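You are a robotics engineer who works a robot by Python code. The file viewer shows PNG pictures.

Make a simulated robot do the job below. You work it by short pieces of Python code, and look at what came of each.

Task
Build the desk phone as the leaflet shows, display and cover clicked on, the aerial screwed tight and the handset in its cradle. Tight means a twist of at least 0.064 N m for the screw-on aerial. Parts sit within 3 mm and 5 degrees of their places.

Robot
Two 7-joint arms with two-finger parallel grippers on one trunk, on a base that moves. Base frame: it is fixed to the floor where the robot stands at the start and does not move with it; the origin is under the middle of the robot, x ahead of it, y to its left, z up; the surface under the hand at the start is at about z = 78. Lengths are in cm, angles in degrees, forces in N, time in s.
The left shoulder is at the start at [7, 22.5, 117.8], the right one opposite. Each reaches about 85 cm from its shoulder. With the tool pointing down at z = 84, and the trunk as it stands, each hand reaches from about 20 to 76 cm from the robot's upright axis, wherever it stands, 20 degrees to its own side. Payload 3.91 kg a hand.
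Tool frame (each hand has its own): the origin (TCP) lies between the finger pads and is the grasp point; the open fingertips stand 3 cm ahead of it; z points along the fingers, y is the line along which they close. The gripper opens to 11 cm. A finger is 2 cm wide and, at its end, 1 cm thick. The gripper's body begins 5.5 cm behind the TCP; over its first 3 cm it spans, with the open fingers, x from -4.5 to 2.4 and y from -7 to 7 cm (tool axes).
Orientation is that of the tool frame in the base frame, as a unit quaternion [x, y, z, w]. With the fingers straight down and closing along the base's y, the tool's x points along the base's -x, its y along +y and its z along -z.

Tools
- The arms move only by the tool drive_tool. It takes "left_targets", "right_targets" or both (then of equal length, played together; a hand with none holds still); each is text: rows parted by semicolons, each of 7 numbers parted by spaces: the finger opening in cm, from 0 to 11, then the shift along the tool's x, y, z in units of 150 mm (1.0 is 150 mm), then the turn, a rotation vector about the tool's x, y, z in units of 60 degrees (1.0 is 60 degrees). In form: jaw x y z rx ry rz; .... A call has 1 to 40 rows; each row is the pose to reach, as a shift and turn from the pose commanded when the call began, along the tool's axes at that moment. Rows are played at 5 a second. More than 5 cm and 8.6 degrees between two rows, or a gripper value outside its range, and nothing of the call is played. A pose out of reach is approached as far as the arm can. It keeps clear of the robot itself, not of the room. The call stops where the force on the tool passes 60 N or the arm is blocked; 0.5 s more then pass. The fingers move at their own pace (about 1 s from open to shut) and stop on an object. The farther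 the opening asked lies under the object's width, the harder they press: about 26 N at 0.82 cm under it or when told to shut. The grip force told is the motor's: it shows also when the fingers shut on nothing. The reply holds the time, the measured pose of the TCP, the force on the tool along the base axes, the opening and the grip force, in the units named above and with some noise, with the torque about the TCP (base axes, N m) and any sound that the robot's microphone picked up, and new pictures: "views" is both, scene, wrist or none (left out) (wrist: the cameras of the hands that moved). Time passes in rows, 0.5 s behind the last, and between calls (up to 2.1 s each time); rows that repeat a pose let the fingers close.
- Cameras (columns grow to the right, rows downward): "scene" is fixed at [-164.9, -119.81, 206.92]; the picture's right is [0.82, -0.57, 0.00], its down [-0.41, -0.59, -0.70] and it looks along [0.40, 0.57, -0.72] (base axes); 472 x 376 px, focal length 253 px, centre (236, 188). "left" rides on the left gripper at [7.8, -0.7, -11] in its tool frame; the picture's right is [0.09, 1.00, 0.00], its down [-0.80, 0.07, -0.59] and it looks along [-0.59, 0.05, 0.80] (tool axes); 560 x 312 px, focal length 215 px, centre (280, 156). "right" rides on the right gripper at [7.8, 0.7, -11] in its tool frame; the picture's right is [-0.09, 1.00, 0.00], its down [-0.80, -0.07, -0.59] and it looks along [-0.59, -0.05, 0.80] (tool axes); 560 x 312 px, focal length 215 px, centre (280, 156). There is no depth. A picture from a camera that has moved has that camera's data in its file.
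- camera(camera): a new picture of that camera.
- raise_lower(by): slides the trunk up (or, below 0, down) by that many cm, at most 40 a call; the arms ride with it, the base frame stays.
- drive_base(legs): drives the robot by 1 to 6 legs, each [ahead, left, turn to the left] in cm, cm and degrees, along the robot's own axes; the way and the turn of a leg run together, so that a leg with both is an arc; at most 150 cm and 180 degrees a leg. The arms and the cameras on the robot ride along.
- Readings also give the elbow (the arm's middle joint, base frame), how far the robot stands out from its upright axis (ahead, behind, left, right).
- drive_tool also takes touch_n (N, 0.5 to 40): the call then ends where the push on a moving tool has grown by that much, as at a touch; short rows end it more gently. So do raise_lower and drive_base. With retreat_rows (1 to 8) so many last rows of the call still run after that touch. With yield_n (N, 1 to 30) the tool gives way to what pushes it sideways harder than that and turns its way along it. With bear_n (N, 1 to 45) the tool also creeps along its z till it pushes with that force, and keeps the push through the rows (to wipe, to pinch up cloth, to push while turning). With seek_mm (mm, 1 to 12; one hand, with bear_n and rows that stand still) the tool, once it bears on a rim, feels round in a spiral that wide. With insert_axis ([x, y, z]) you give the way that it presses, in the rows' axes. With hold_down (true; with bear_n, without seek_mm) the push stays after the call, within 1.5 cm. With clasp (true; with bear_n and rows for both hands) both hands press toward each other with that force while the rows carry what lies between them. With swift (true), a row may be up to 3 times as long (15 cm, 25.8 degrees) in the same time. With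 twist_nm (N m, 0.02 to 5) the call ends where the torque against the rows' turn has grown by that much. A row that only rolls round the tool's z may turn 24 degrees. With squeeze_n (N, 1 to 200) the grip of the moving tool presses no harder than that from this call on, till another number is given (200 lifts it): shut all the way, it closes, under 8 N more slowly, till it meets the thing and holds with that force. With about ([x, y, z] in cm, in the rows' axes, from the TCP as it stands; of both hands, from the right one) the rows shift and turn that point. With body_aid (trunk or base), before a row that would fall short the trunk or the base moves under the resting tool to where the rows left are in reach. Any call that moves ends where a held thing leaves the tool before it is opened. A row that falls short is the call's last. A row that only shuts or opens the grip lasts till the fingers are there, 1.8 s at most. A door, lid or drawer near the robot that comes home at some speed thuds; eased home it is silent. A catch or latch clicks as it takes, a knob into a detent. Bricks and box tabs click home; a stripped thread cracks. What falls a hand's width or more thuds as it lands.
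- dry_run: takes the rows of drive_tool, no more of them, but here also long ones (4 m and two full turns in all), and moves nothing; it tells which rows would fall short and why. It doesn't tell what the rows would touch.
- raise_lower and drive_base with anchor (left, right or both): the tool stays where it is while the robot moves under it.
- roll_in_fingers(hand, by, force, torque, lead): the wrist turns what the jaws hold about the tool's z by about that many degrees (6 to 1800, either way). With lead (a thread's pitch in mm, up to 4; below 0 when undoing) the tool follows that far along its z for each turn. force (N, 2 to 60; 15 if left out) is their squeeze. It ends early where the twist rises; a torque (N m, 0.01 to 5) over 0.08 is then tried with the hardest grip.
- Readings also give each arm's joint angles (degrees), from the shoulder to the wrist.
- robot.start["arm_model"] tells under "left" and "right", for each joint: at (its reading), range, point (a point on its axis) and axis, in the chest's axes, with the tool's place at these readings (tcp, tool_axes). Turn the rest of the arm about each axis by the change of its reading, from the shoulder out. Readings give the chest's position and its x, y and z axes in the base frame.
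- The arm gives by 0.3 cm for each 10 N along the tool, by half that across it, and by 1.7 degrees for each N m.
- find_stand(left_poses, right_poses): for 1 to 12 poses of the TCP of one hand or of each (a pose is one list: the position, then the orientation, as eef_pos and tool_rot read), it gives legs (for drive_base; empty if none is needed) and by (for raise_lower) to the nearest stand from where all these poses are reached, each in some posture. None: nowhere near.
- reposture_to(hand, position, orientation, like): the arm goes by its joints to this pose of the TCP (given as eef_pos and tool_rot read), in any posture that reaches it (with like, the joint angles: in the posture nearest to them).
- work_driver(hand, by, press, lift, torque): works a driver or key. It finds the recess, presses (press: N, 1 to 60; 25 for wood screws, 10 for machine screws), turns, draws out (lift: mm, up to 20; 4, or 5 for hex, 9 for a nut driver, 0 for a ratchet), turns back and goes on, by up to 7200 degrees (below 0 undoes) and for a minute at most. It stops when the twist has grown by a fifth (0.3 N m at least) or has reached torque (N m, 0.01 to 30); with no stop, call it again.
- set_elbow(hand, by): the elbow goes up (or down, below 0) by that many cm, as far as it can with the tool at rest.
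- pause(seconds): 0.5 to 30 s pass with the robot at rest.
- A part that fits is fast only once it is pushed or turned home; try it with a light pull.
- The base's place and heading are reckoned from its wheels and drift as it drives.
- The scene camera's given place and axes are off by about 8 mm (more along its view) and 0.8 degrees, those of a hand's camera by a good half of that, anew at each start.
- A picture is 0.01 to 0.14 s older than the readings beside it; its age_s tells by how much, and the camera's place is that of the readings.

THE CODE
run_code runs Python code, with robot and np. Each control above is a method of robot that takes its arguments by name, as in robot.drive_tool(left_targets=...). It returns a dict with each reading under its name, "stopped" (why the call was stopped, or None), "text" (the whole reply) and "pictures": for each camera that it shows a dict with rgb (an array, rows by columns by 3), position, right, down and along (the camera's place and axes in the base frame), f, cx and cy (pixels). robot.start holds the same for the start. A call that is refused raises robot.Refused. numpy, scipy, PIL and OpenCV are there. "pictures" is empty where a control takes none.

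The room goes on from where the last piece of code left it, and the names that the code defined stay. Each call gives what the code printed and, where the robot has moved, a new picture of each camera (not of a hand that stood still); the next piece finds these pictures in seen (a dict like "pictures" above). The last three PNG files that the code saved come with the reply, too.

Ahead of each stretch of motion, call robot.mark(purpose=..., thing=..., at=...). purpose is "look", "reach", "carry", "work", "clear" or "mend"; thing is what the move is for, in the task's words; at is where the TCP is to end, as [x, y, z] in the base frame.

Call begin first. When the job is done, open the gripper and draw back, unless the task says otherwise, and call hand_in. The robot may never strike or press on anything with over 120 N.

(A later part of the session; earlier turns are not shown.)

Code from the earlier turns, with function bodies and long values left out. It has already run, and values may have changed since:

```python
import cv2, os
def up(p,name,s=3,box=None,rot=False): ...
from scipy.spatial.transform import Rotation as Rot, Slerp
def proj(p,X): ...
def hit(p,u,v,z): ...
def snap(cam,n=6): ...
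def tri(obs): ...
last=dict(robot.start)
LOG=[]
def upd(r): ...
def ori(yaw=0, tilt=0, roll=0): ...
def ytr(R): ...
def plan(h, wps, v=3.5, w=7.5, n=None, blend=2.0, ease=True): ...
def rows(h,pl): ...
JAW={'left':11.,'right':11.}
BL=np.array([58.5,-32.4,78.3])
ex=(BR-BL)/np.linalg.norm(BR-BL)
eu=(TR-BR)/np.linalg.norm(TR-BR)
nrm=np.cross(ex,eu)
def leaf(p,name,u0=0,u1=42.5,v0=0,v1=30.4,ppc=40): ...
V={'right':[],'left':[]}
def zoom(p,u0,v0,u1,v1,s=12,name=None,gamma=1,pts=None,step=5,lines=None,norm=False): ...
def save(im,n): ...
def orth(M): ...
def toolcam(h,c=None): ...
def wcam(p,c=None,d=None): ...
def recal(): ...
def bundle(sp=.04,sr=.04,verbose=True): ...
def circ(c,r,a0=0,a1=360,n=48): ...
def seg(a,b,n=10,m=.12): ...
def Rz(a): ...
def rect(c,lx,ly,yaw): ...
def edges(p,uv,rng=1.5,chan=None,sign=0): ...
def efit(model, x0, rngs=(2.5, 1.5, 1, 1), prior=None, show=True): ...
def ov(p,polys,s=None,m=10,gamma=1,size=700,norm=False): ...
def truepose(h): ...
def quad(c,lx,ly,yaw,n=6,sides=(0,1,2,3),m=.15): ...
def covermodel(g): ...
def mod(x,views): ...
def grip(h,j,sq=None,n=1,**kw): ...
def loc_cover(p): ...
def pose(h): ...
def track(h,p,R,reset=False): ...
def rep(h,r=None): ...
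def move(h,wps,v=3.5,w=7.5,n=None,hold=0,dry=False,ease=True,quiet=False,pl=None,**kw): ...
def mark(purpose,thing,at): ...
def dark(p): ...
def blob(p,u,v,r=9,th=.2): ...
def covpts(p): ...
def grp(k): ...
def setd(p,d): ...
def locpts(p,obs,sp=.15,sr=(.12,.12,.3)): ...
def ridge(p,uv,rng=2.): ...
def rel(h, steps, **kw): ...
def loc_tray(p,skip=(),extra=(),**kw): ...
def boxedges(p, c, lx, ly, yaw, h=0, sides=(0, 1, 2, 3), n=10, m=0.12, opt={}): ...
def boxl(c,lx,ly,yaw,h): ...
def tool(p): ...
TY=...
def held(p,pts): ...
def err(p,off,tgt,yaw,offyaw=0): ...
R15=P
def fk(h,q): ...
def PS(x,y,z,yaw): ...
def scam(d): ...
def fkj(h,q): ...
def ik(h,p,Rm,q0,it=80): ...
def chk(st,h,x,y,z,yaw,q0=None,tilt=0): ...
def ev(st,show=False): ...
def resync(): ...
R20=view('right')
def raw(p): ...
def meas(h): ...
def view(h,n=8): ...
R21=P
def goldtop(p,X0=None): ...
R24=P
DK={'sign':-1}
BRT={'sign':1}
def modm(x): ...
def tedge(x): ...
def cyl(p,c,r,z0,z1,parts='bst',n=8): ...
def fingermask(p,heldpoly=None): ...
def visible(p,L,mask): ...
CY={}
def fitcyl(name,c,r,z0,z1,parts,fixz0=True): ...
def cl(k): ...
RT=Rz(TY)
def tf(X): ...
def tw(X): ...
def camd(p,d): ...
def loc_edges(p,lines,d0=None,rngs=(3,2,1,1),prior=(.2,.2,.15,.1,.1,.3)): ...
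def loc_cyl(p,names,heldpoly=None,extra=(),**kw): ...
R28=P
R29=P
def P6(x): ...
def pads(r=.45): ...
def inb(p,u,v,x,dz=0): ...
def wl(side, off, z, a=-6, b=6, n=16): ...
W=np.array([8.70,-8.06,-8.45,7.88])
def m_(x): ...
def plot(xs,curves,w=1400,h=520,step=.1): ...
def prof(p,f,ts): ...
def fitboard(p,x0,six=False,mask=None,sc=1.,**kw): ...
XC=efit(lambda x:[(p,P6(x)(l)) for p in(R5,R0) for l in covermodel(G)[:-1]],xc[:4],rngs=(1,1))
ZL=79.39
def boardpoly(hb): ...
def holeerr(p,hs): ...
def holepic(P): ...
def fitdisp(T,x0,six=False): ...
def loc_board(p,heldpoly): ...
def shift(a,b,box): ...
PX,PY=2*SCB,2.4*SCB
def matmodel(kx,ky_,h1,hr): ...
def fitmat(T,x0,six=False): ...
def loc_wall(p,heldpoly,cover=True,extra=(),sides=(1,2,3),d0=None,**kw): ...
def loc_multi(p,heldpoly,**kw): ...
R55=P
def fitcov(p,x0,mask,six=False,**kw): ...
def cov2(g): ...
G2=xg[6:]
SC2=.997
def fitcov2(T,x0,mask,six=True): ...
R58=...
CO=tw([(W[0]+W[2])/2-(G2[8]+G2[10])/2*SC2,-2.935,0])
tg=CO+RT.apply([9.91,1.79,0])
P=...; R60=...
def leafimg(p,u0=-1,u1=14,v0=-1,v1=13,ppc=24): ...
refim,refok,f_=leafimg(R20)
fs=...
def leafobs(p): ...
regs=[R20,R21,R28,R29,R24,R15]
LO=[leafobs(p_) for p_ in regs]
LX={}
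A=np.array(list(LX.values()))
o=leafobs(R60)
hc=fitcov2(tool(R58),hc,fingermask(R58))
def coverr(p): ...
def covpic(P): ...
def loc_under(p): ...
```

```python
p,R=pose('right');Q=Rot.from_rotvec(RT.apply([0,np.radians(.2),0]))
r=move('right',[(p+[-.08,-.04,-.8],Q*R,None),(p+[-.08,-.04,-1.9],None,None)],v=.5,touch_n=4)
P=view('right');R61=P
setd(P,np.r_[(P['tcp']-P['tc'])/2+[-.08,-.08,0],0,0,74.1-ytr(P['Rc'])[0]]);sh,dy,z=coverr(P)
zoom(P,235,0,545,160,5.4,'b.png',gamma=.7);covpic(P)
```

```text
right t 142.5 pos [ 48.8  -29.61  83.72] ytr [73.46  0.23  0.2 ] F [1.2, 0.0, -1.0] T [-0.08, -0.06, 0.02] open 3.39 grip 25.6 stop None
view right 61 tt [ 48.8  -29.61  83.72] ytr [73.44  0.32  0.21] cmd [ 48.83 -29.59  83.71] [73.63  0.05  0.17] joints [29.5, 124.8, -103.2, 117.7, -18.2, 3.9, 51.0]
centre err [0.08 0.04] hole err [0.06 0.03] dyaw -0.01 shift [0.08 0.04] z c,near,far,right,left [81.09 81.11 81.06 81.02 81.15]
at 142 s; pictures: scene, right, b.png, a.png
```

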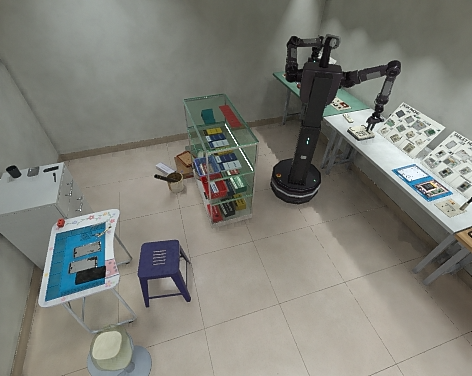

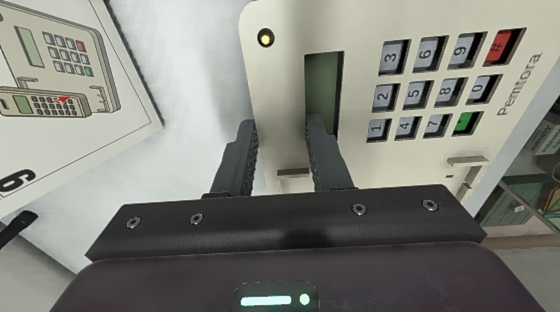

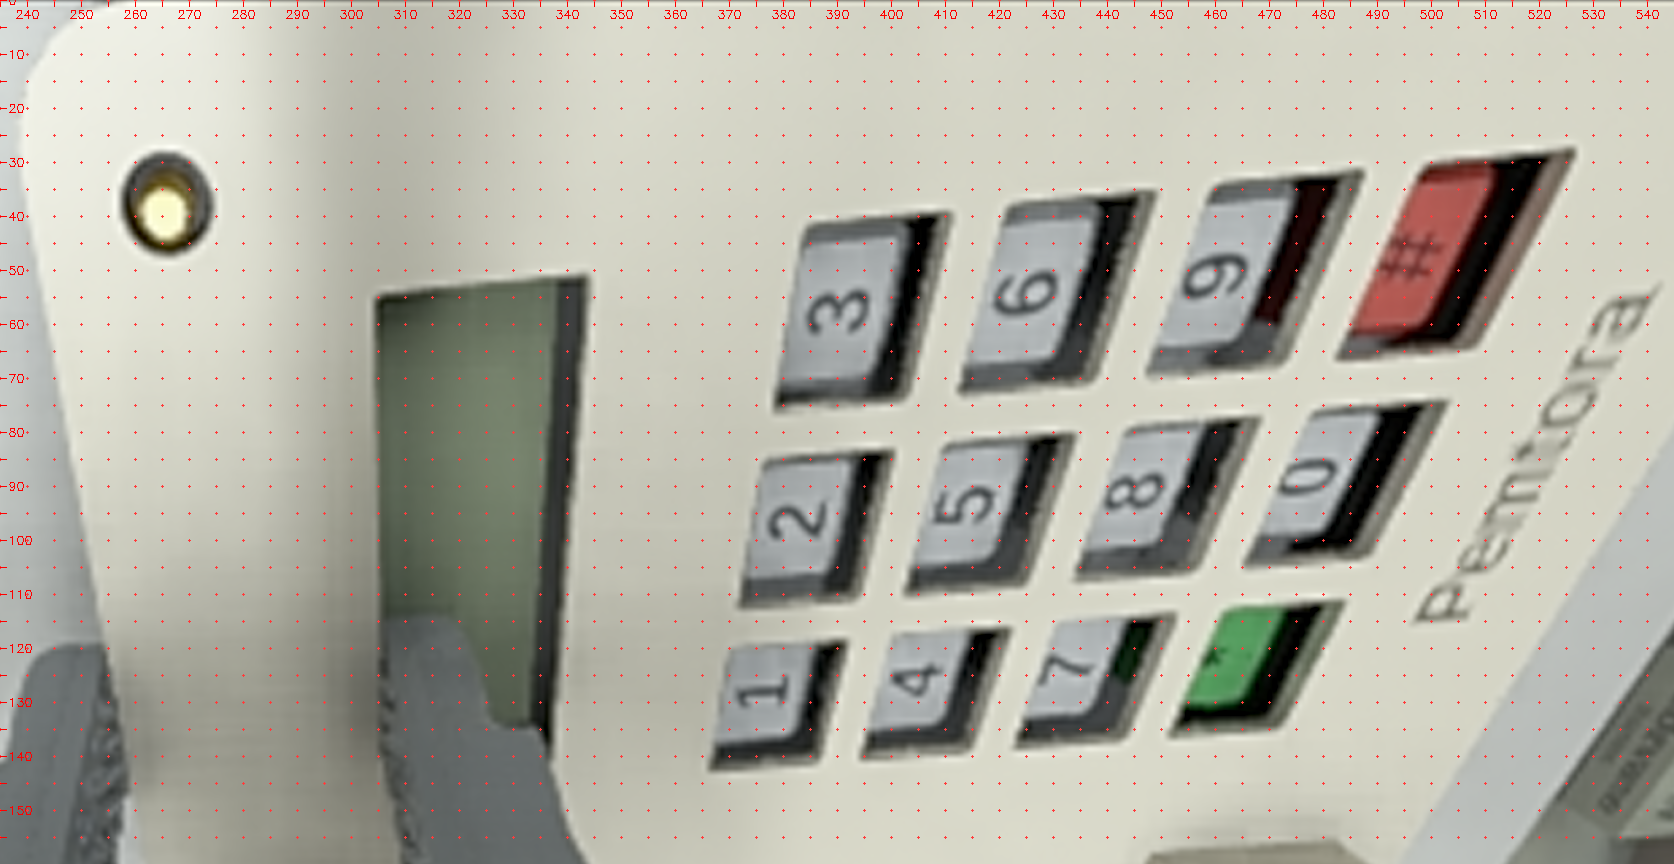

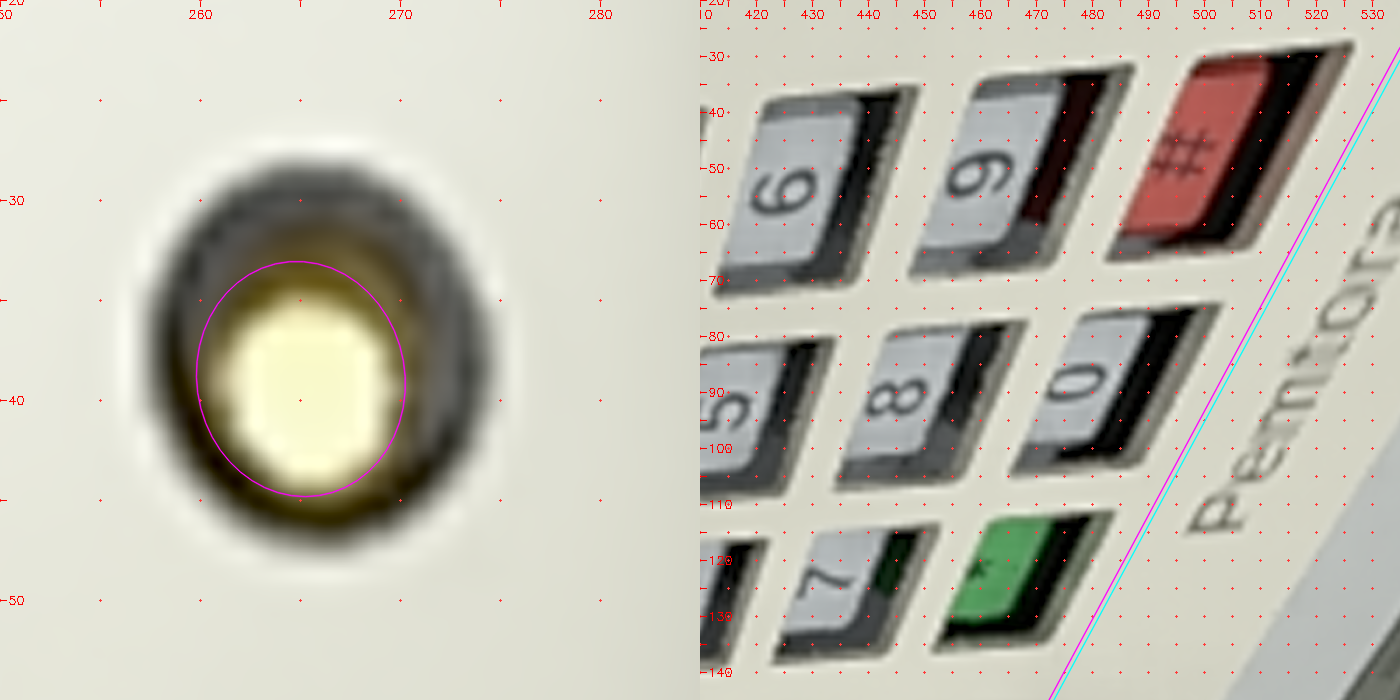

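```python
gl={'3':(390,57.5),'6':(424.5,53.5),'9':(460,50.5),'#':(496,47.5),'2':(382.5,96),'5':(413,93),'8':(445,90.5),'0':(477,87.8),'*':(460,121.5)}
g52={'3':(253.8,169.5),'6':(249,148.5),'9':(244,124.3),'#':(237.5,95.5),'2':(284.5,167.5),'5':(282,146.2),'8':(279.5,121.3),'0':(276.7,91.5),'*':(316.3,90.3)}
R54=V['right'][54]
for k in gl: print(k,tf(hit(P,*gl[k],80.48))[:2],tf(hit(R54,*g52[k],80.5))[:2])
print('stud',hit(P,265.2,39.6,81.02)[:2]-CY['stud'][:2])
```

```text
3 [ 0.42 -5.34] [ 0.47 -5.38]
6 [-1.58 -5.38] [-1.54 -5.39]
9 [-3.62 -5.36] [-3.52 -5.36]
# [-5.66 -5.33] [-5.53 -5.37]
2 [ 0.4  -2.94] [ 0.51 -2.97]
5 [-1.58 -2.97] [-1.49 -2.98]
8 [-3.63 -2.95] [-3.5  -2.97]
0 [-5.65 -2.94] [-5.53 -2.94]
* [-5.55 -0.49] [-5.37 -0.53]
stud [0.   0.03]
at 142 s; pictures: none, as the robot has not moved
```

```python
p,R=pose('right');q=p+[.04,.05,0];j=JAW['right'];R2_=Rot.from_rotvec(RT.apply([-np.radians(.15),0,0]))*R
r=move('right',None,pl=[(q-[0,0,z],R2_,j) for z in(.06,.18,.3,.42,.54,.66,.78,.9,1.02)],touch_n=5)
P=view('right');R62=P
setd(P,np.r_[(P['tcp']-P['tc'])/2+[-.08,-.08,0],0,0,74.1-ytr(P['Rc'])[0]]);sh,dy,z=coverr(P)
print('cover in hand',shift(R61,R62,(495,50,545,120)),shift(R61,R62,(440,150,495,172)))
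zoom(P,235,0,545,160,5.4,'b.png',gamma=.7)
```

```text
right t 144.7 pos [ 48.75 -29.65  83.11] ytr [73.48  0.18  0.21] F [0.4, -0.3, -0.3] T [-0.04, -0.07, 0.0] open 3.39 grip 25.6 stop stopped in row 8 (right hand): the force on the tool changed by as much as was asked; the commanded pose now lies on the row's line, as far along as the tool got
   >> stopped in row 8 (right hand): the force on the tool changed by as much as was asked; the commanded pose now lies on the row's line, as far along as the tool got
view right 62 tt [ 48.75 -29.65  83.11] ytr [73.48  0.21  0.24] cmd [ 48.75 -29.65  83.11] [73.56  0.04  0.19] joints [29.6, 123.5, -103.8, 116.8, -17.6, 3.5, 51.2]
centre err [0.13 0.09] hole err [0.12 0.07] dyaw -0.01 shift [0.13 0.09] z c,near,far,right,left [80.48 80.51 80.45 80.43 80.53]
cover in hand [0.35 0.05] [-0.06  0.02]
at 145 s; pictures: scene, right, b.png
```

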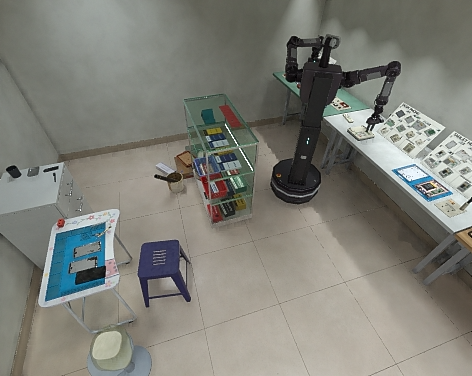

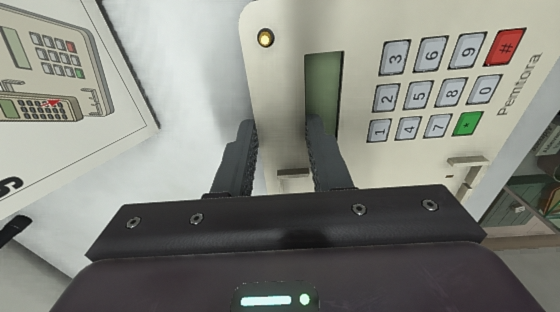

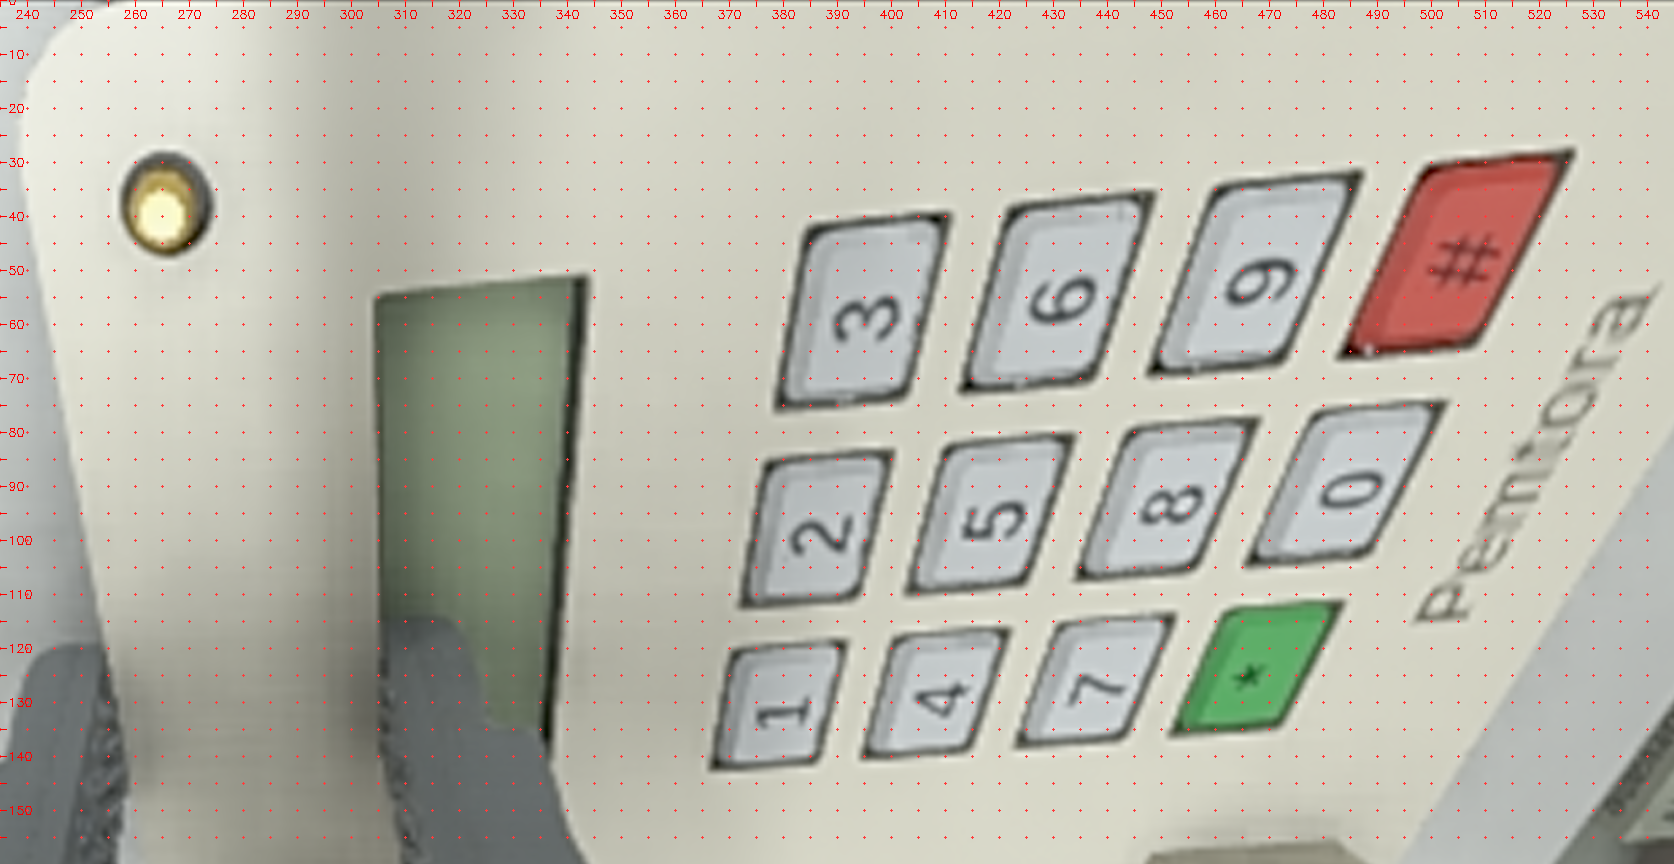

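```python
p,R=pose('right');q=p+[.04,.02,0];j=JAW['right']
r=move('right',None,pl=[(q-[0,0,z],R,j) for z in(0,.1,.2,.28)],hold=2)
def cop(h='right'):
    F=np.array(last.get(h+'_mean force') if h+'_mean force' in LOG[-1] else last[h+'_force']);Tq=np.array(last[h+'_ft_torque'])
    return F,Tq
F,Tq=cop();F=F-[0,0,-.95];Tq=Tq-[-.03,-.065,0];print('contact rel TCP, tray axes',RT.inv().apply([-Tq[1]/F[2]*100-3*F[0]/F[2],Tq[0]/F[2]*100-3*F[1]/F[2],0]))
P=view('right');R63=P
print('cover in hand',shift(R61,P,(440,150,495,172)),'keys',shift(R62,P,(476,82,494,98)),shift(R62,P,(378,90,396,106)),shift(R62,P,(260,34,270,45)))
zoom(P,235,0,545,160,5.4,'b.png',gamma=.7)
```

```text
right t 145.9 pos [ 48.83 -29.61  83.12] ytr [73.51 -0.15  0.28] F [-2.1, -0.4, 6.2] T [0.02, 0.12, -0.01] open 3.39 grip 26.1 stop None
   >> left_mean force: [0.06, -0.05, 0.18] | right_mean force: [-1.88, 0.0, 5.22]
contact rel TCP, tray axes [-2.23  0.2   0.  ]
view right 63 tt [ 48.83 -29.61  83.12] ytr [73.38 -0.18  0.34] cmd [ 48.81 -29.62  82.97] [73.54 -0.02  0.22] joints [29.5, 123.2, -103.4, 116.6, -18.2, 3.4, 51.4]
cover in hand [-0.05 -0.02] keys [-0.27 -0.1 ] [-0.08 -0.13] [ 0.12 -0.37]
at 146 s; pictures: scene, b.png
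```

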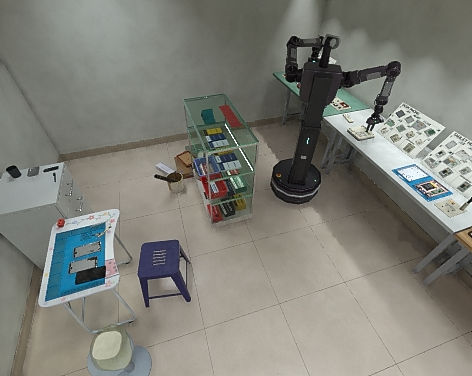

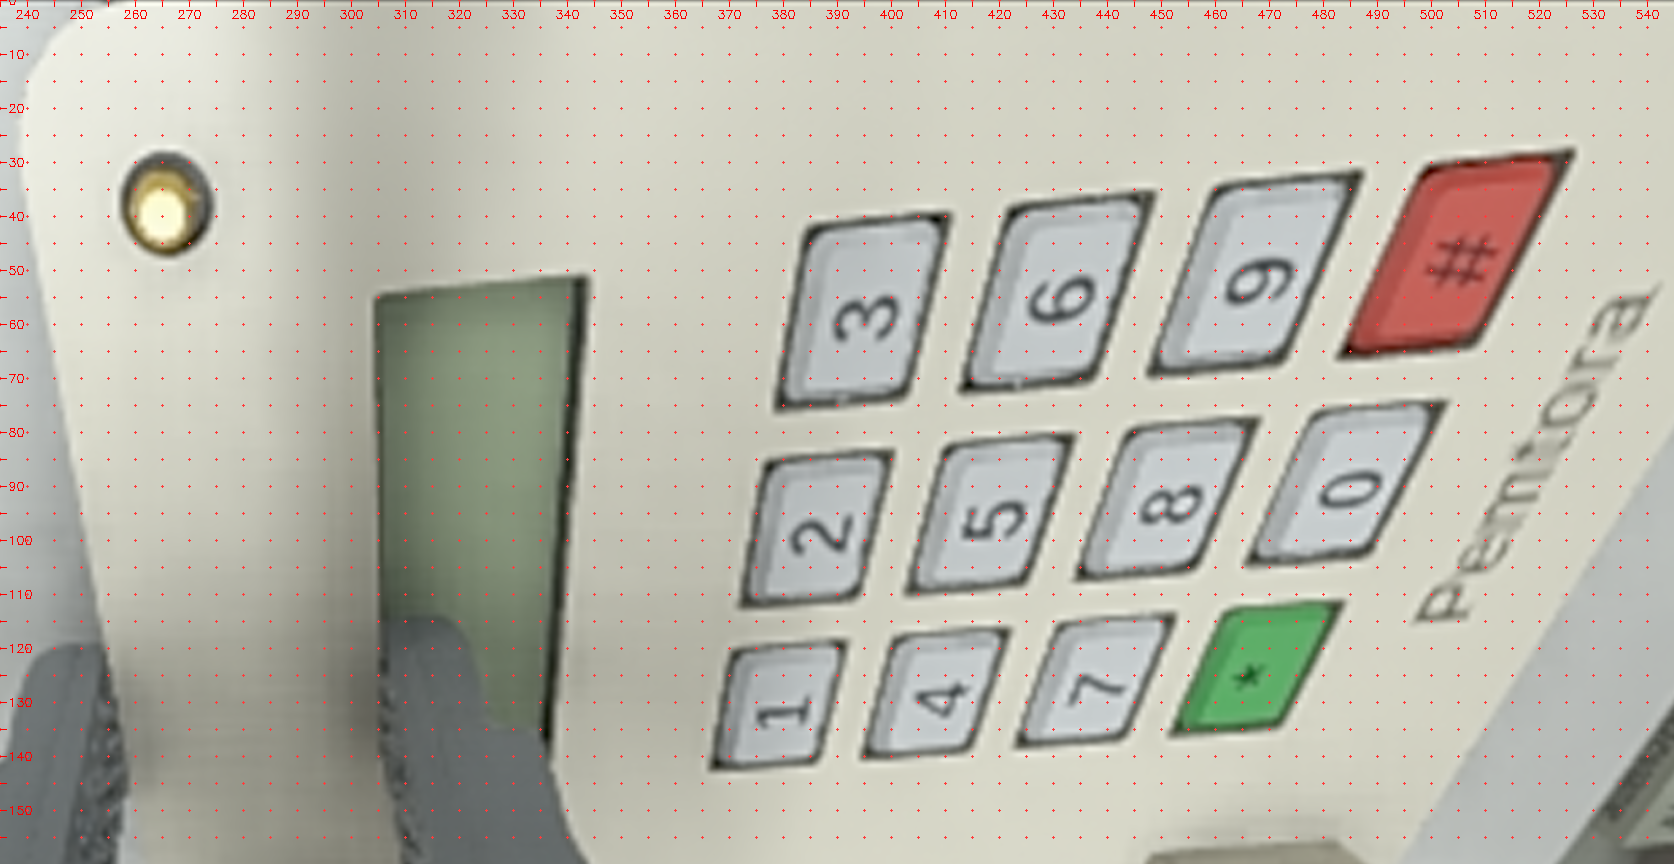

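```python
p,R=pose('right')
r=move('right',None,pl=[(p+[0,0,.3],R,0),(p+[0,0,.33],R,4.2)],hold=1)
P=view('right');R64=P;hc2=fitcov2(tool(P),hc,fingermask(P))
zoom(P,235,0,545,160,5.4,'b.png',gamma=.7)
pp=CO+RT.apply([2.6,4.75,0]);print(pp)
mark('work','cover',[pp[0],pp[1],83.2])
p,R=pose('right')
r=move('right',[(p+[0,0,1.5],None,None),([pp[0]+4,pp[1]-2.5,85.5],ori(73.7),2),([pp[0]+.08,pp[1]+.08,85.2],None,0),([pp[0]+.08,pp[1]+.08,84.2],None,0)],v=1.8,squeeze_n=10)
P=view('right');R65=P
up(P,'a.png',3,rot=True)
```

```text
right t 147.0 pos [ 48.89 -29.48  83.17] ytr [73.48 -0.21  0.4 ] F [0.1, 0.5, -0.2] T [-0.04, 0.03, -0.01] open 4.18 grip 0.1 stop None
view right 64 tt [ 48.89 -29.48  83.17] ytr [73.48 -0.18  0.35] cmd [ 48.84 -29.58  83.26] [73.52 -0.07  0.27] joints [29.4, 123.3, -103.1, 116.8, -18.4, 3.4, 51.5]
fit [-1.89, 9.957, -2.773, -90.042, -0.52, 0.229] rms 0.21 n 239
[ 42.59 -24.78   0.  ]
right t 149.1 pos [ 42.72 -24.56  84.1 ] ytr [73.81 -0.17  0.11] F [0.2, -0.1, -0.2] T [0.05, 0.01, 0.0] open 0.98 grip 0.1 stop None
view right 65 tt [ 42.72 -24.56  84.1 ] ytr [73.83 -0.15  0.08] cmd [ 42.68 -24.67  84.18] [73.72 -0.03  0.02] joints [28.3, 126.7, -106.6, 131.1, -14.8, -8.0, 51.6]
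at 149 s; pictures: scene, right, b.png, a.png
```

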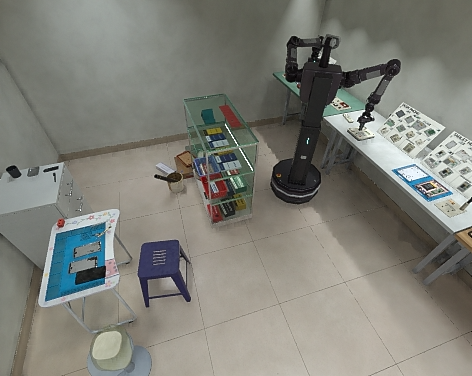

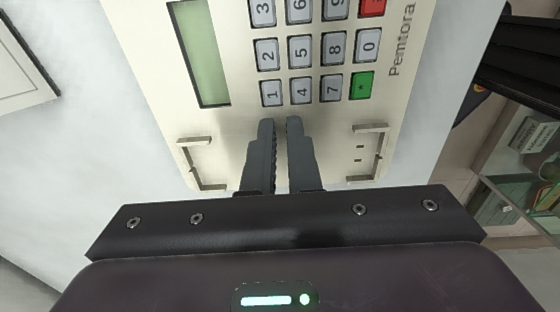

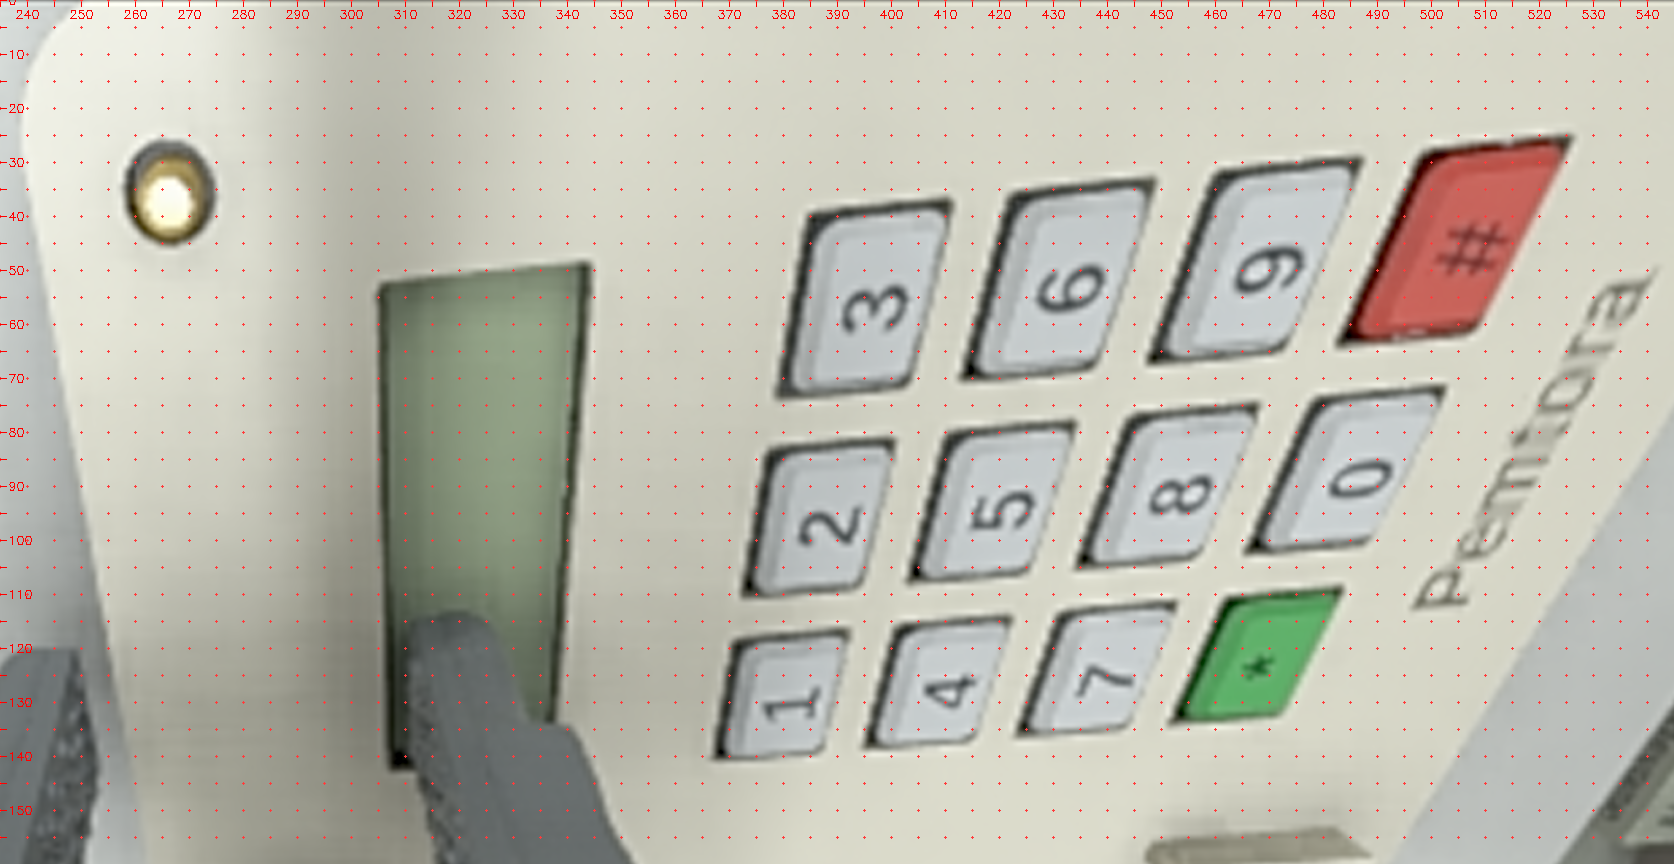

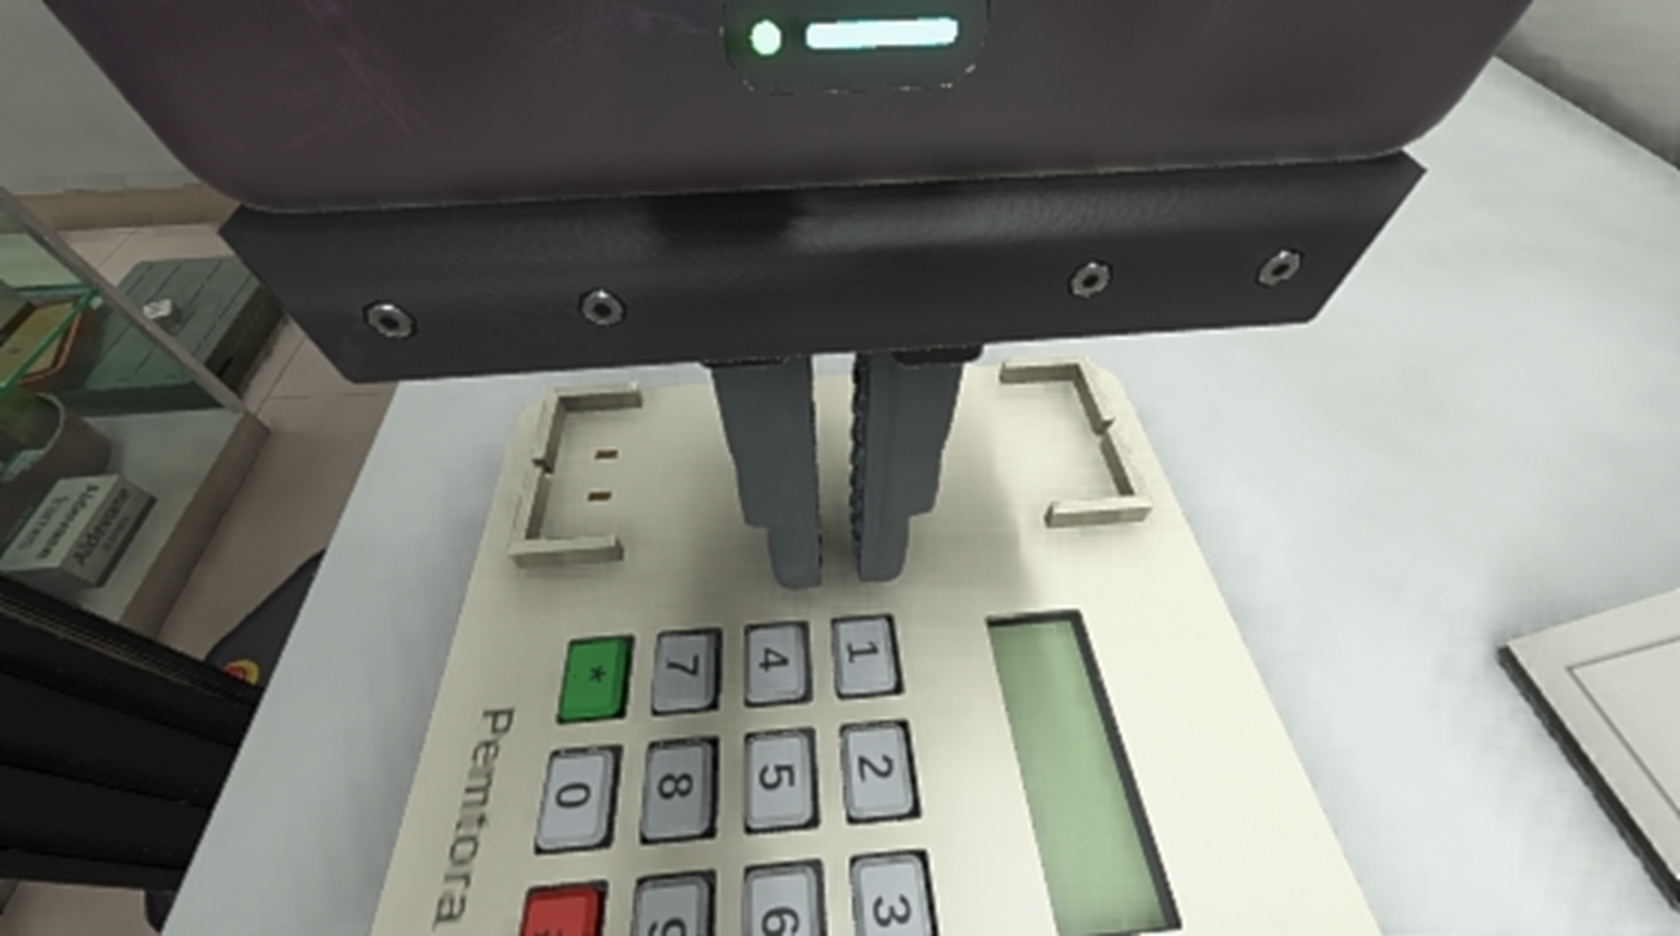

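```python
print('key 1 left edge, hand frame',hit(tool(R65),560-860/3,312-616/3,-3.7))
r=rel('right',[(0,0,-.6),(0,0,-2.0)],v=.18,touch_n=28)
P=view('right');R66=P
save(np.vstack([zoom(R65,150,0,420,125,6),zoom(R66,150,0,420,125,6)]),'a.png')
```

```text
key 1 left edge, hand frame [-1.46 -0.42 -3.7 ]
right t 152.1 pos [ 42.75 -24.79  83.42] ytr [73.94 -0.33 -0.27] F [0.3, -2.0, 3.7] T [0.01, -0.04, -0.01] open 0.0 grip 16.7 stop stopped in row 12 (right hand): the force on the tool changed by as much as was asked; the commanded pose now lies on the row's line, as far along as the tool got
   >> heard: snap | stopped in row 12 (right hand): the force on the tool changed by as much as was asked; the commanded pose now lies on the row's line, as far along as the tool got
view right 66 tt [ 42.75 -24.79  83.42] ytr [73.99 -0.37 -0.34] cmd [ 42.75 -24.79  83.42] [73.83 -0.18 -0.13] joints [28.2, 125.4, -107.1, 130.1, -14.0, -8.7, 51.7]
at 152 s; pictures: scene, right, a.png
```

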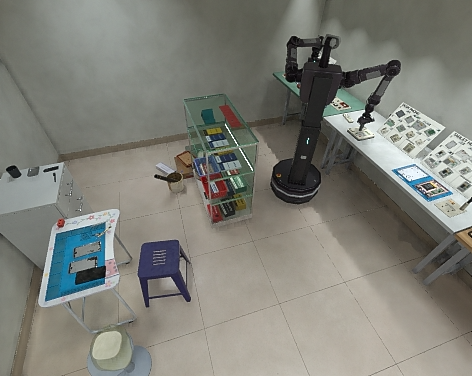

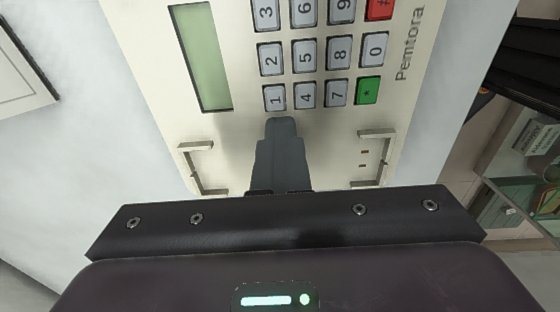

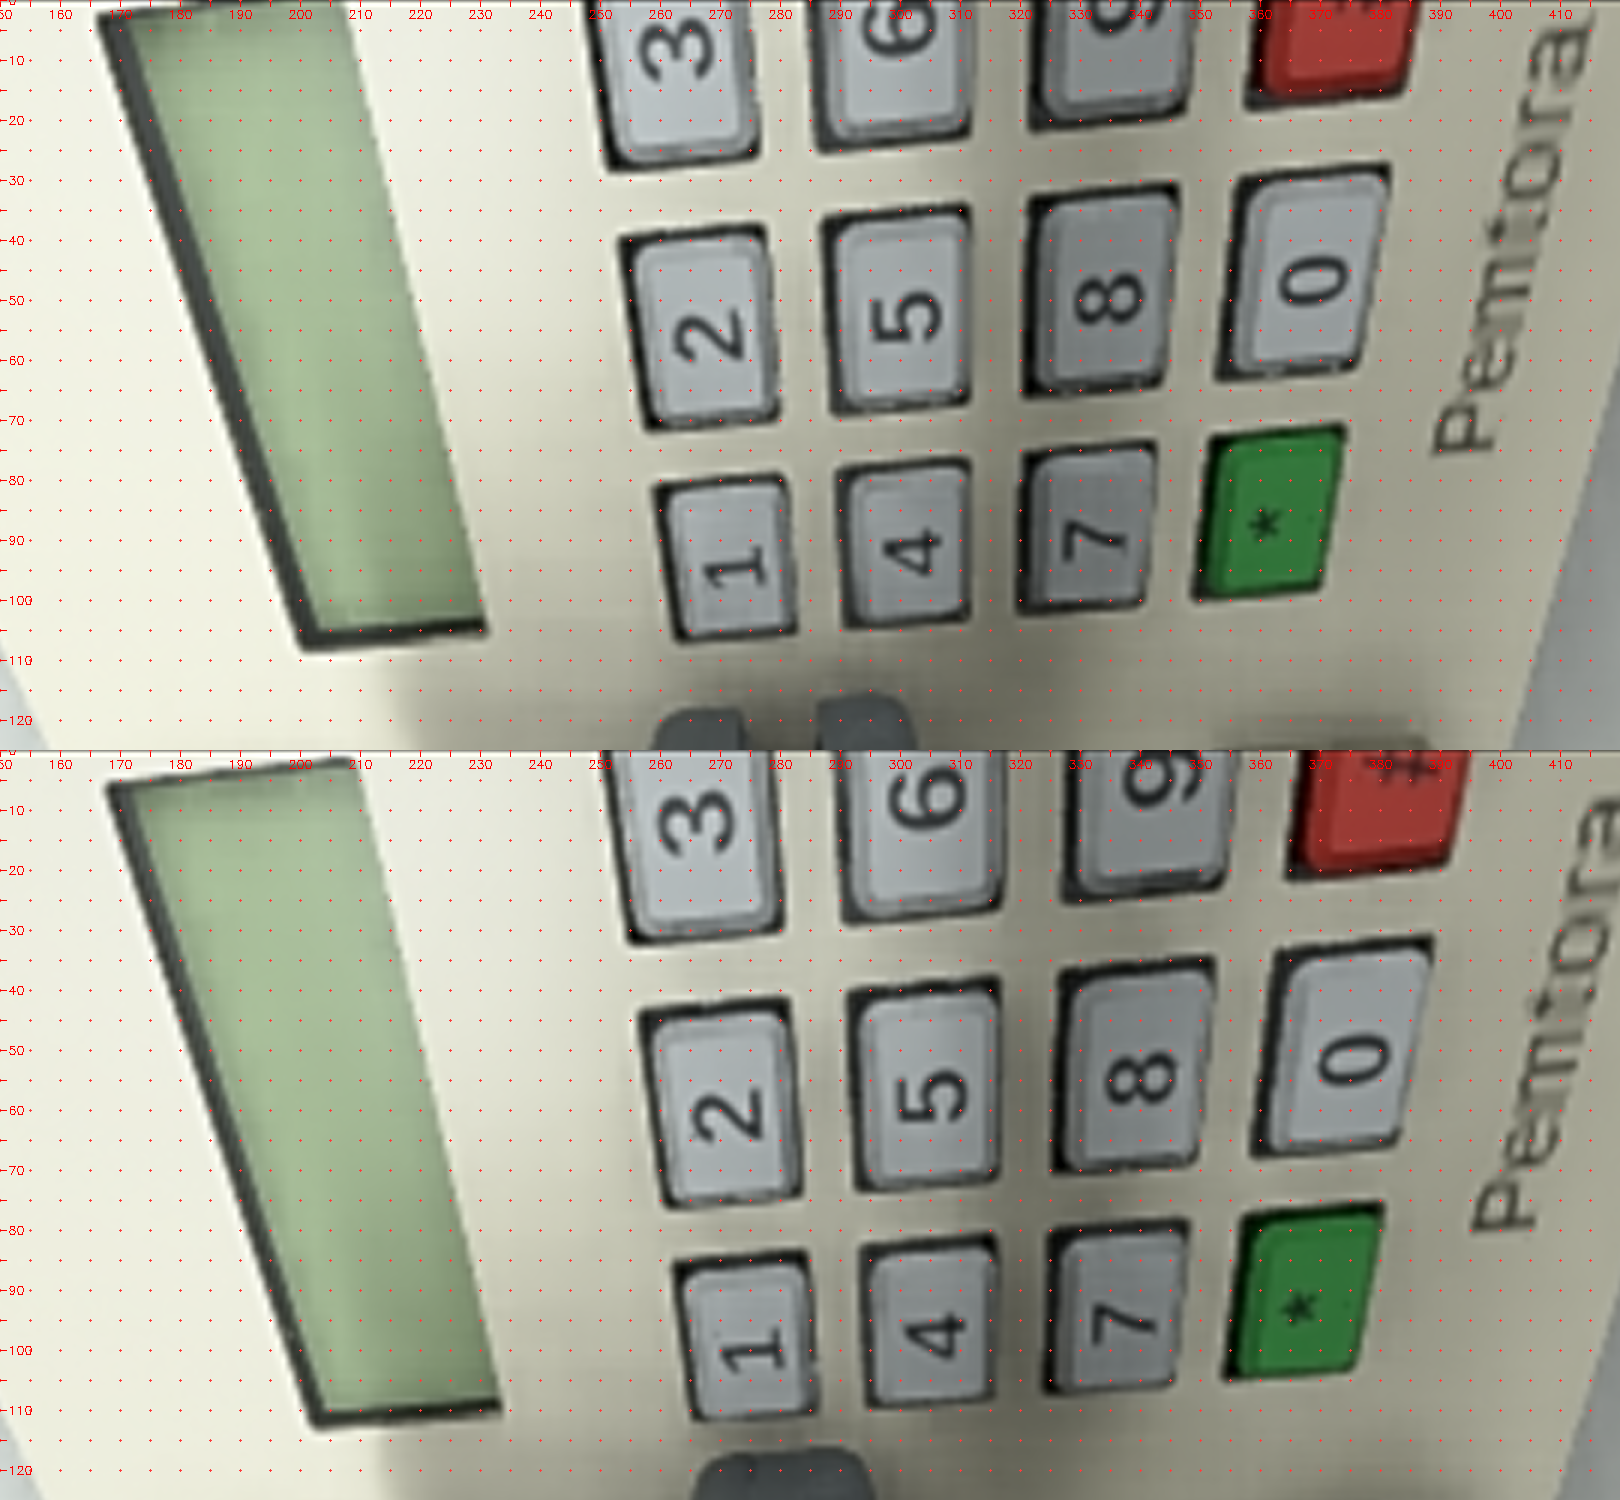

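```python
def cfit(p,x0,six=False):
    m=fingermask(p);ls=[l*SC2 for l,o in cov2(G2)[:-3] if visible(p,P6(x0)(l),m)]
    return efit(lambda x:[(p,P6(x)(l),DK) for l in ls],list(x0)+[0,0]*int(six),rngs=(3,2,1,1))
def topview(p,x,z,box=(-7.5,12.5,3,12.5),ppc=80,gamma=1.6):
    xs=box[0]+(np.arange(int((box[1]-box[0])*ppc))+.5)/ppc;ys=box[3]-(np.arange(int((box[3]-box[2])*ppc))+.5)/ppc
    Xg=np.stack(list(np.meshgrid(xs,ys))+[np.full((len(ys),len(xs)),z)],-1);uv=proj(p,P6(x)(Xg)).astype(np.float32)-.5
    im=(255*(np.clip(cv2.remap(p['rgb'].astype(np.float32),uv[...,0],uv[...,1],cv2.INTER_CUBIC),0,255)/255)**gamma).astype(np.uint8)
    for a in range(int(np.ceil(box[0])),int(box[1])+1):
        cv2.putText(im,str(a),(int((a-box[0])*ppc)-6,12),0,.45,(255,0,0))
        for b in range(int(np.ceil(box[2])),int(box[3])+1):
            cv2.circle(im,(int((a-box[0])*ppc),int((box[3]-b)*ppc)),1,(255,0,0),-1);cv2.putText(im,str(b),(2,int((box[3]-b)*ppc)+4),0,.45,(255,0,0))
    return im
x66=cfit(R66,[CO[0]+.08,CO[1]+.08,80.25,TY]);x55=cfit(R55,XC)
save(np.vstack([topview(R66,x66,0),topview(R55,x55,0)]),'a.png')
```

```text
fit [38.784, -28.52, 80.277, -16.341] rms 0.21 n 160
fit [34.679, -53.042, 79.054, -17.208] rms 0.23 n 156
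at 152 s; pictures: a.png
```

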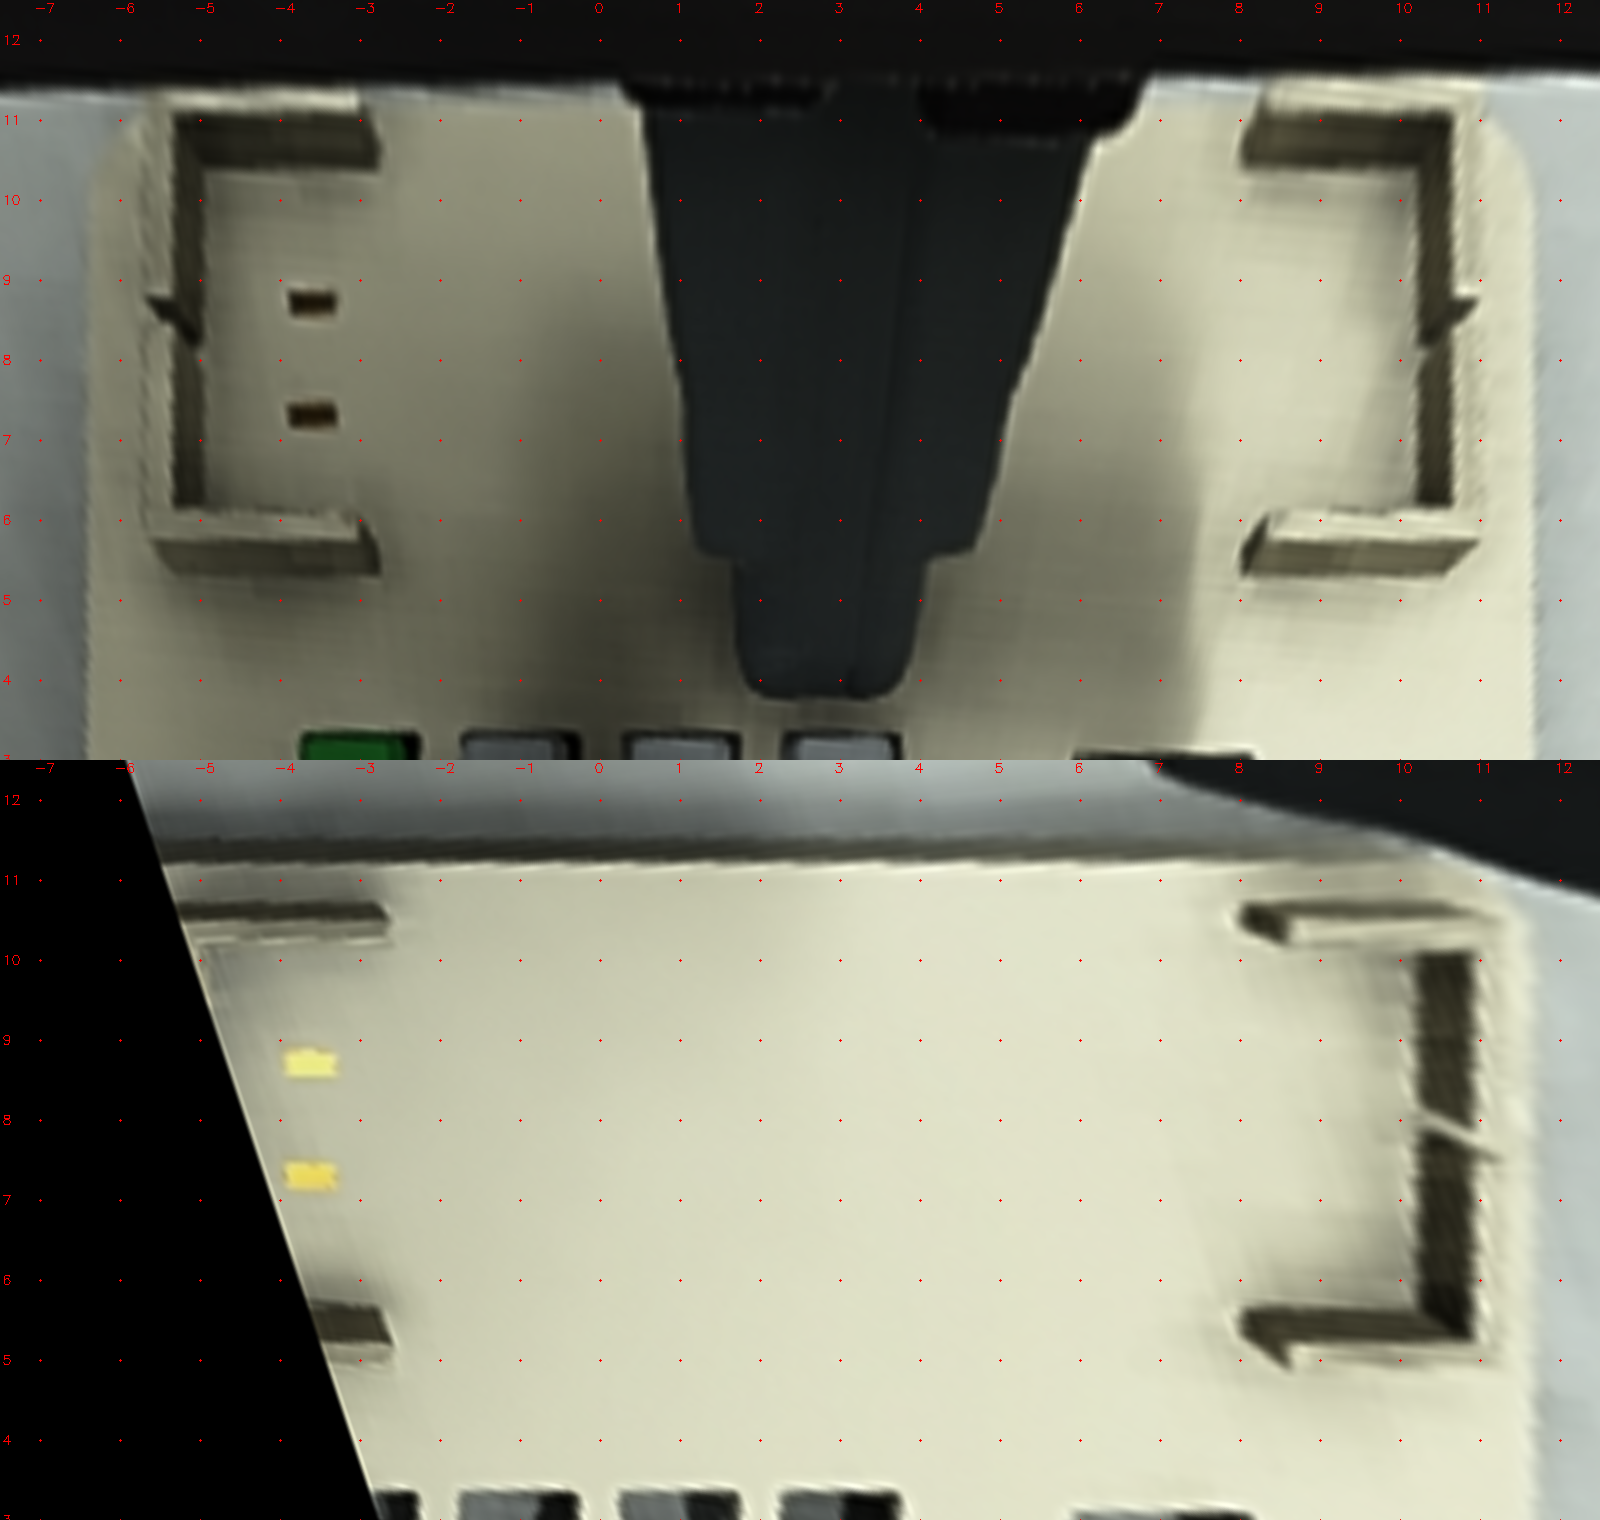

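```python
q=P6(x66)([9.25,5.3,0]);p,R=pose('right')
mark('work','cover',[q[0],q[1],83.6])
r=move('right',[(p+[.2,0,1.4],ori(73.7),2.5),([q[0]-.3,q[1],85],None,3.7),([q[0],q[1],84.6],None,3.7),([q[0],q[1],83.62],None,3.7)],v=1.3)
P=view('right');x=cfit(P,x66);print(P6(x)([9.25,5.3,0])-P['tt'])
grip('right',0,16,n=2);A_=view('right')
r=rel('right',[(0,0,.3)],n=2,ease=False,hold=2)
B_=view('right')
print('cover',shift(A_,B_,(380,125,470,150)),'keys',shift(A_,B_,(365,30,470,90)),'leaflet',shift(A_,B_,(20,60,150,130)))
save(np.vstack([zoom(A_,280,0,520,150,6),zoom(B_,280,0,520,150,6)]),'a.png')
```

```text
right t 154.1 pos [ 49.22 -26.08  83.5 ] ytr [73.78  0.05  0.26] F [0.2, -0.1, -0.3] T [-0.02, -0.04, -0.02] open 3.66 grip 0.1 stop None
view right 67 tt [ 49.22 -26.08  83.5 ] ytr [73.77  0.06  0.26] cmd [ 49.19 -26.06  83.56] [73.73  0.02  0.09] joints [28.2, 122.8, -98.1, 121.1, -21.4, -0.1, 55.2]
fit [38.88, -28.58, 80.385, -16.464] rms 0.36 n 130
[ 0.03 -0.04 -3.11]
right t 155.3 pos [ 49.13 -25.89  83.49] ytr [73.71  0.22 -0.14] F [0.6, 0.6, 0.1] T [-0.05, -0.03, 0.0] open 2.51 grip 15.6 stop None
   >> left_mean force: [0.22, -0.32, -0.14] | right_mean force: [0.13, -0.03, 0.04]
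view right 68 tt [ 49.13 -25.89  83.49] ytr [73.78  0.26 -0.15] cmd [ 49.19 -26.06  83.56] [73.73  0.02  0.09] joints [28.3, 122.9, -98.5, 121.4, -20.7, -0.6, 55.1]
right t 156.3 pos [ 49.13 -25.87  83.62] ytr [73.69  0.21 -0.29] F [0.0, 0.4, -2.7] T [-0.02, -0.15, -0.07] open 2.51 grip 15.4 stop None
   >> left_mean force: [-0.16, 0.19, -0.18] | right_mean force: [-0.02, -0.37, -2.6]
view right 69 tt [ 49.13 -25.87  83.62] ytr [73.74  0.21 -0.28] cmd [ 49.17 -26.    83.78] [73.72  0.06 -0.01] joints [28.3, 123.3, -98.2, 121.7, -20.8, -0.6, 55.2]
cover [-1.15 -1.04] keys [-0.83 -0.51] leaflet [ 1.77 -1.31]
at 156 s; pictures: scene, right, a.png
```

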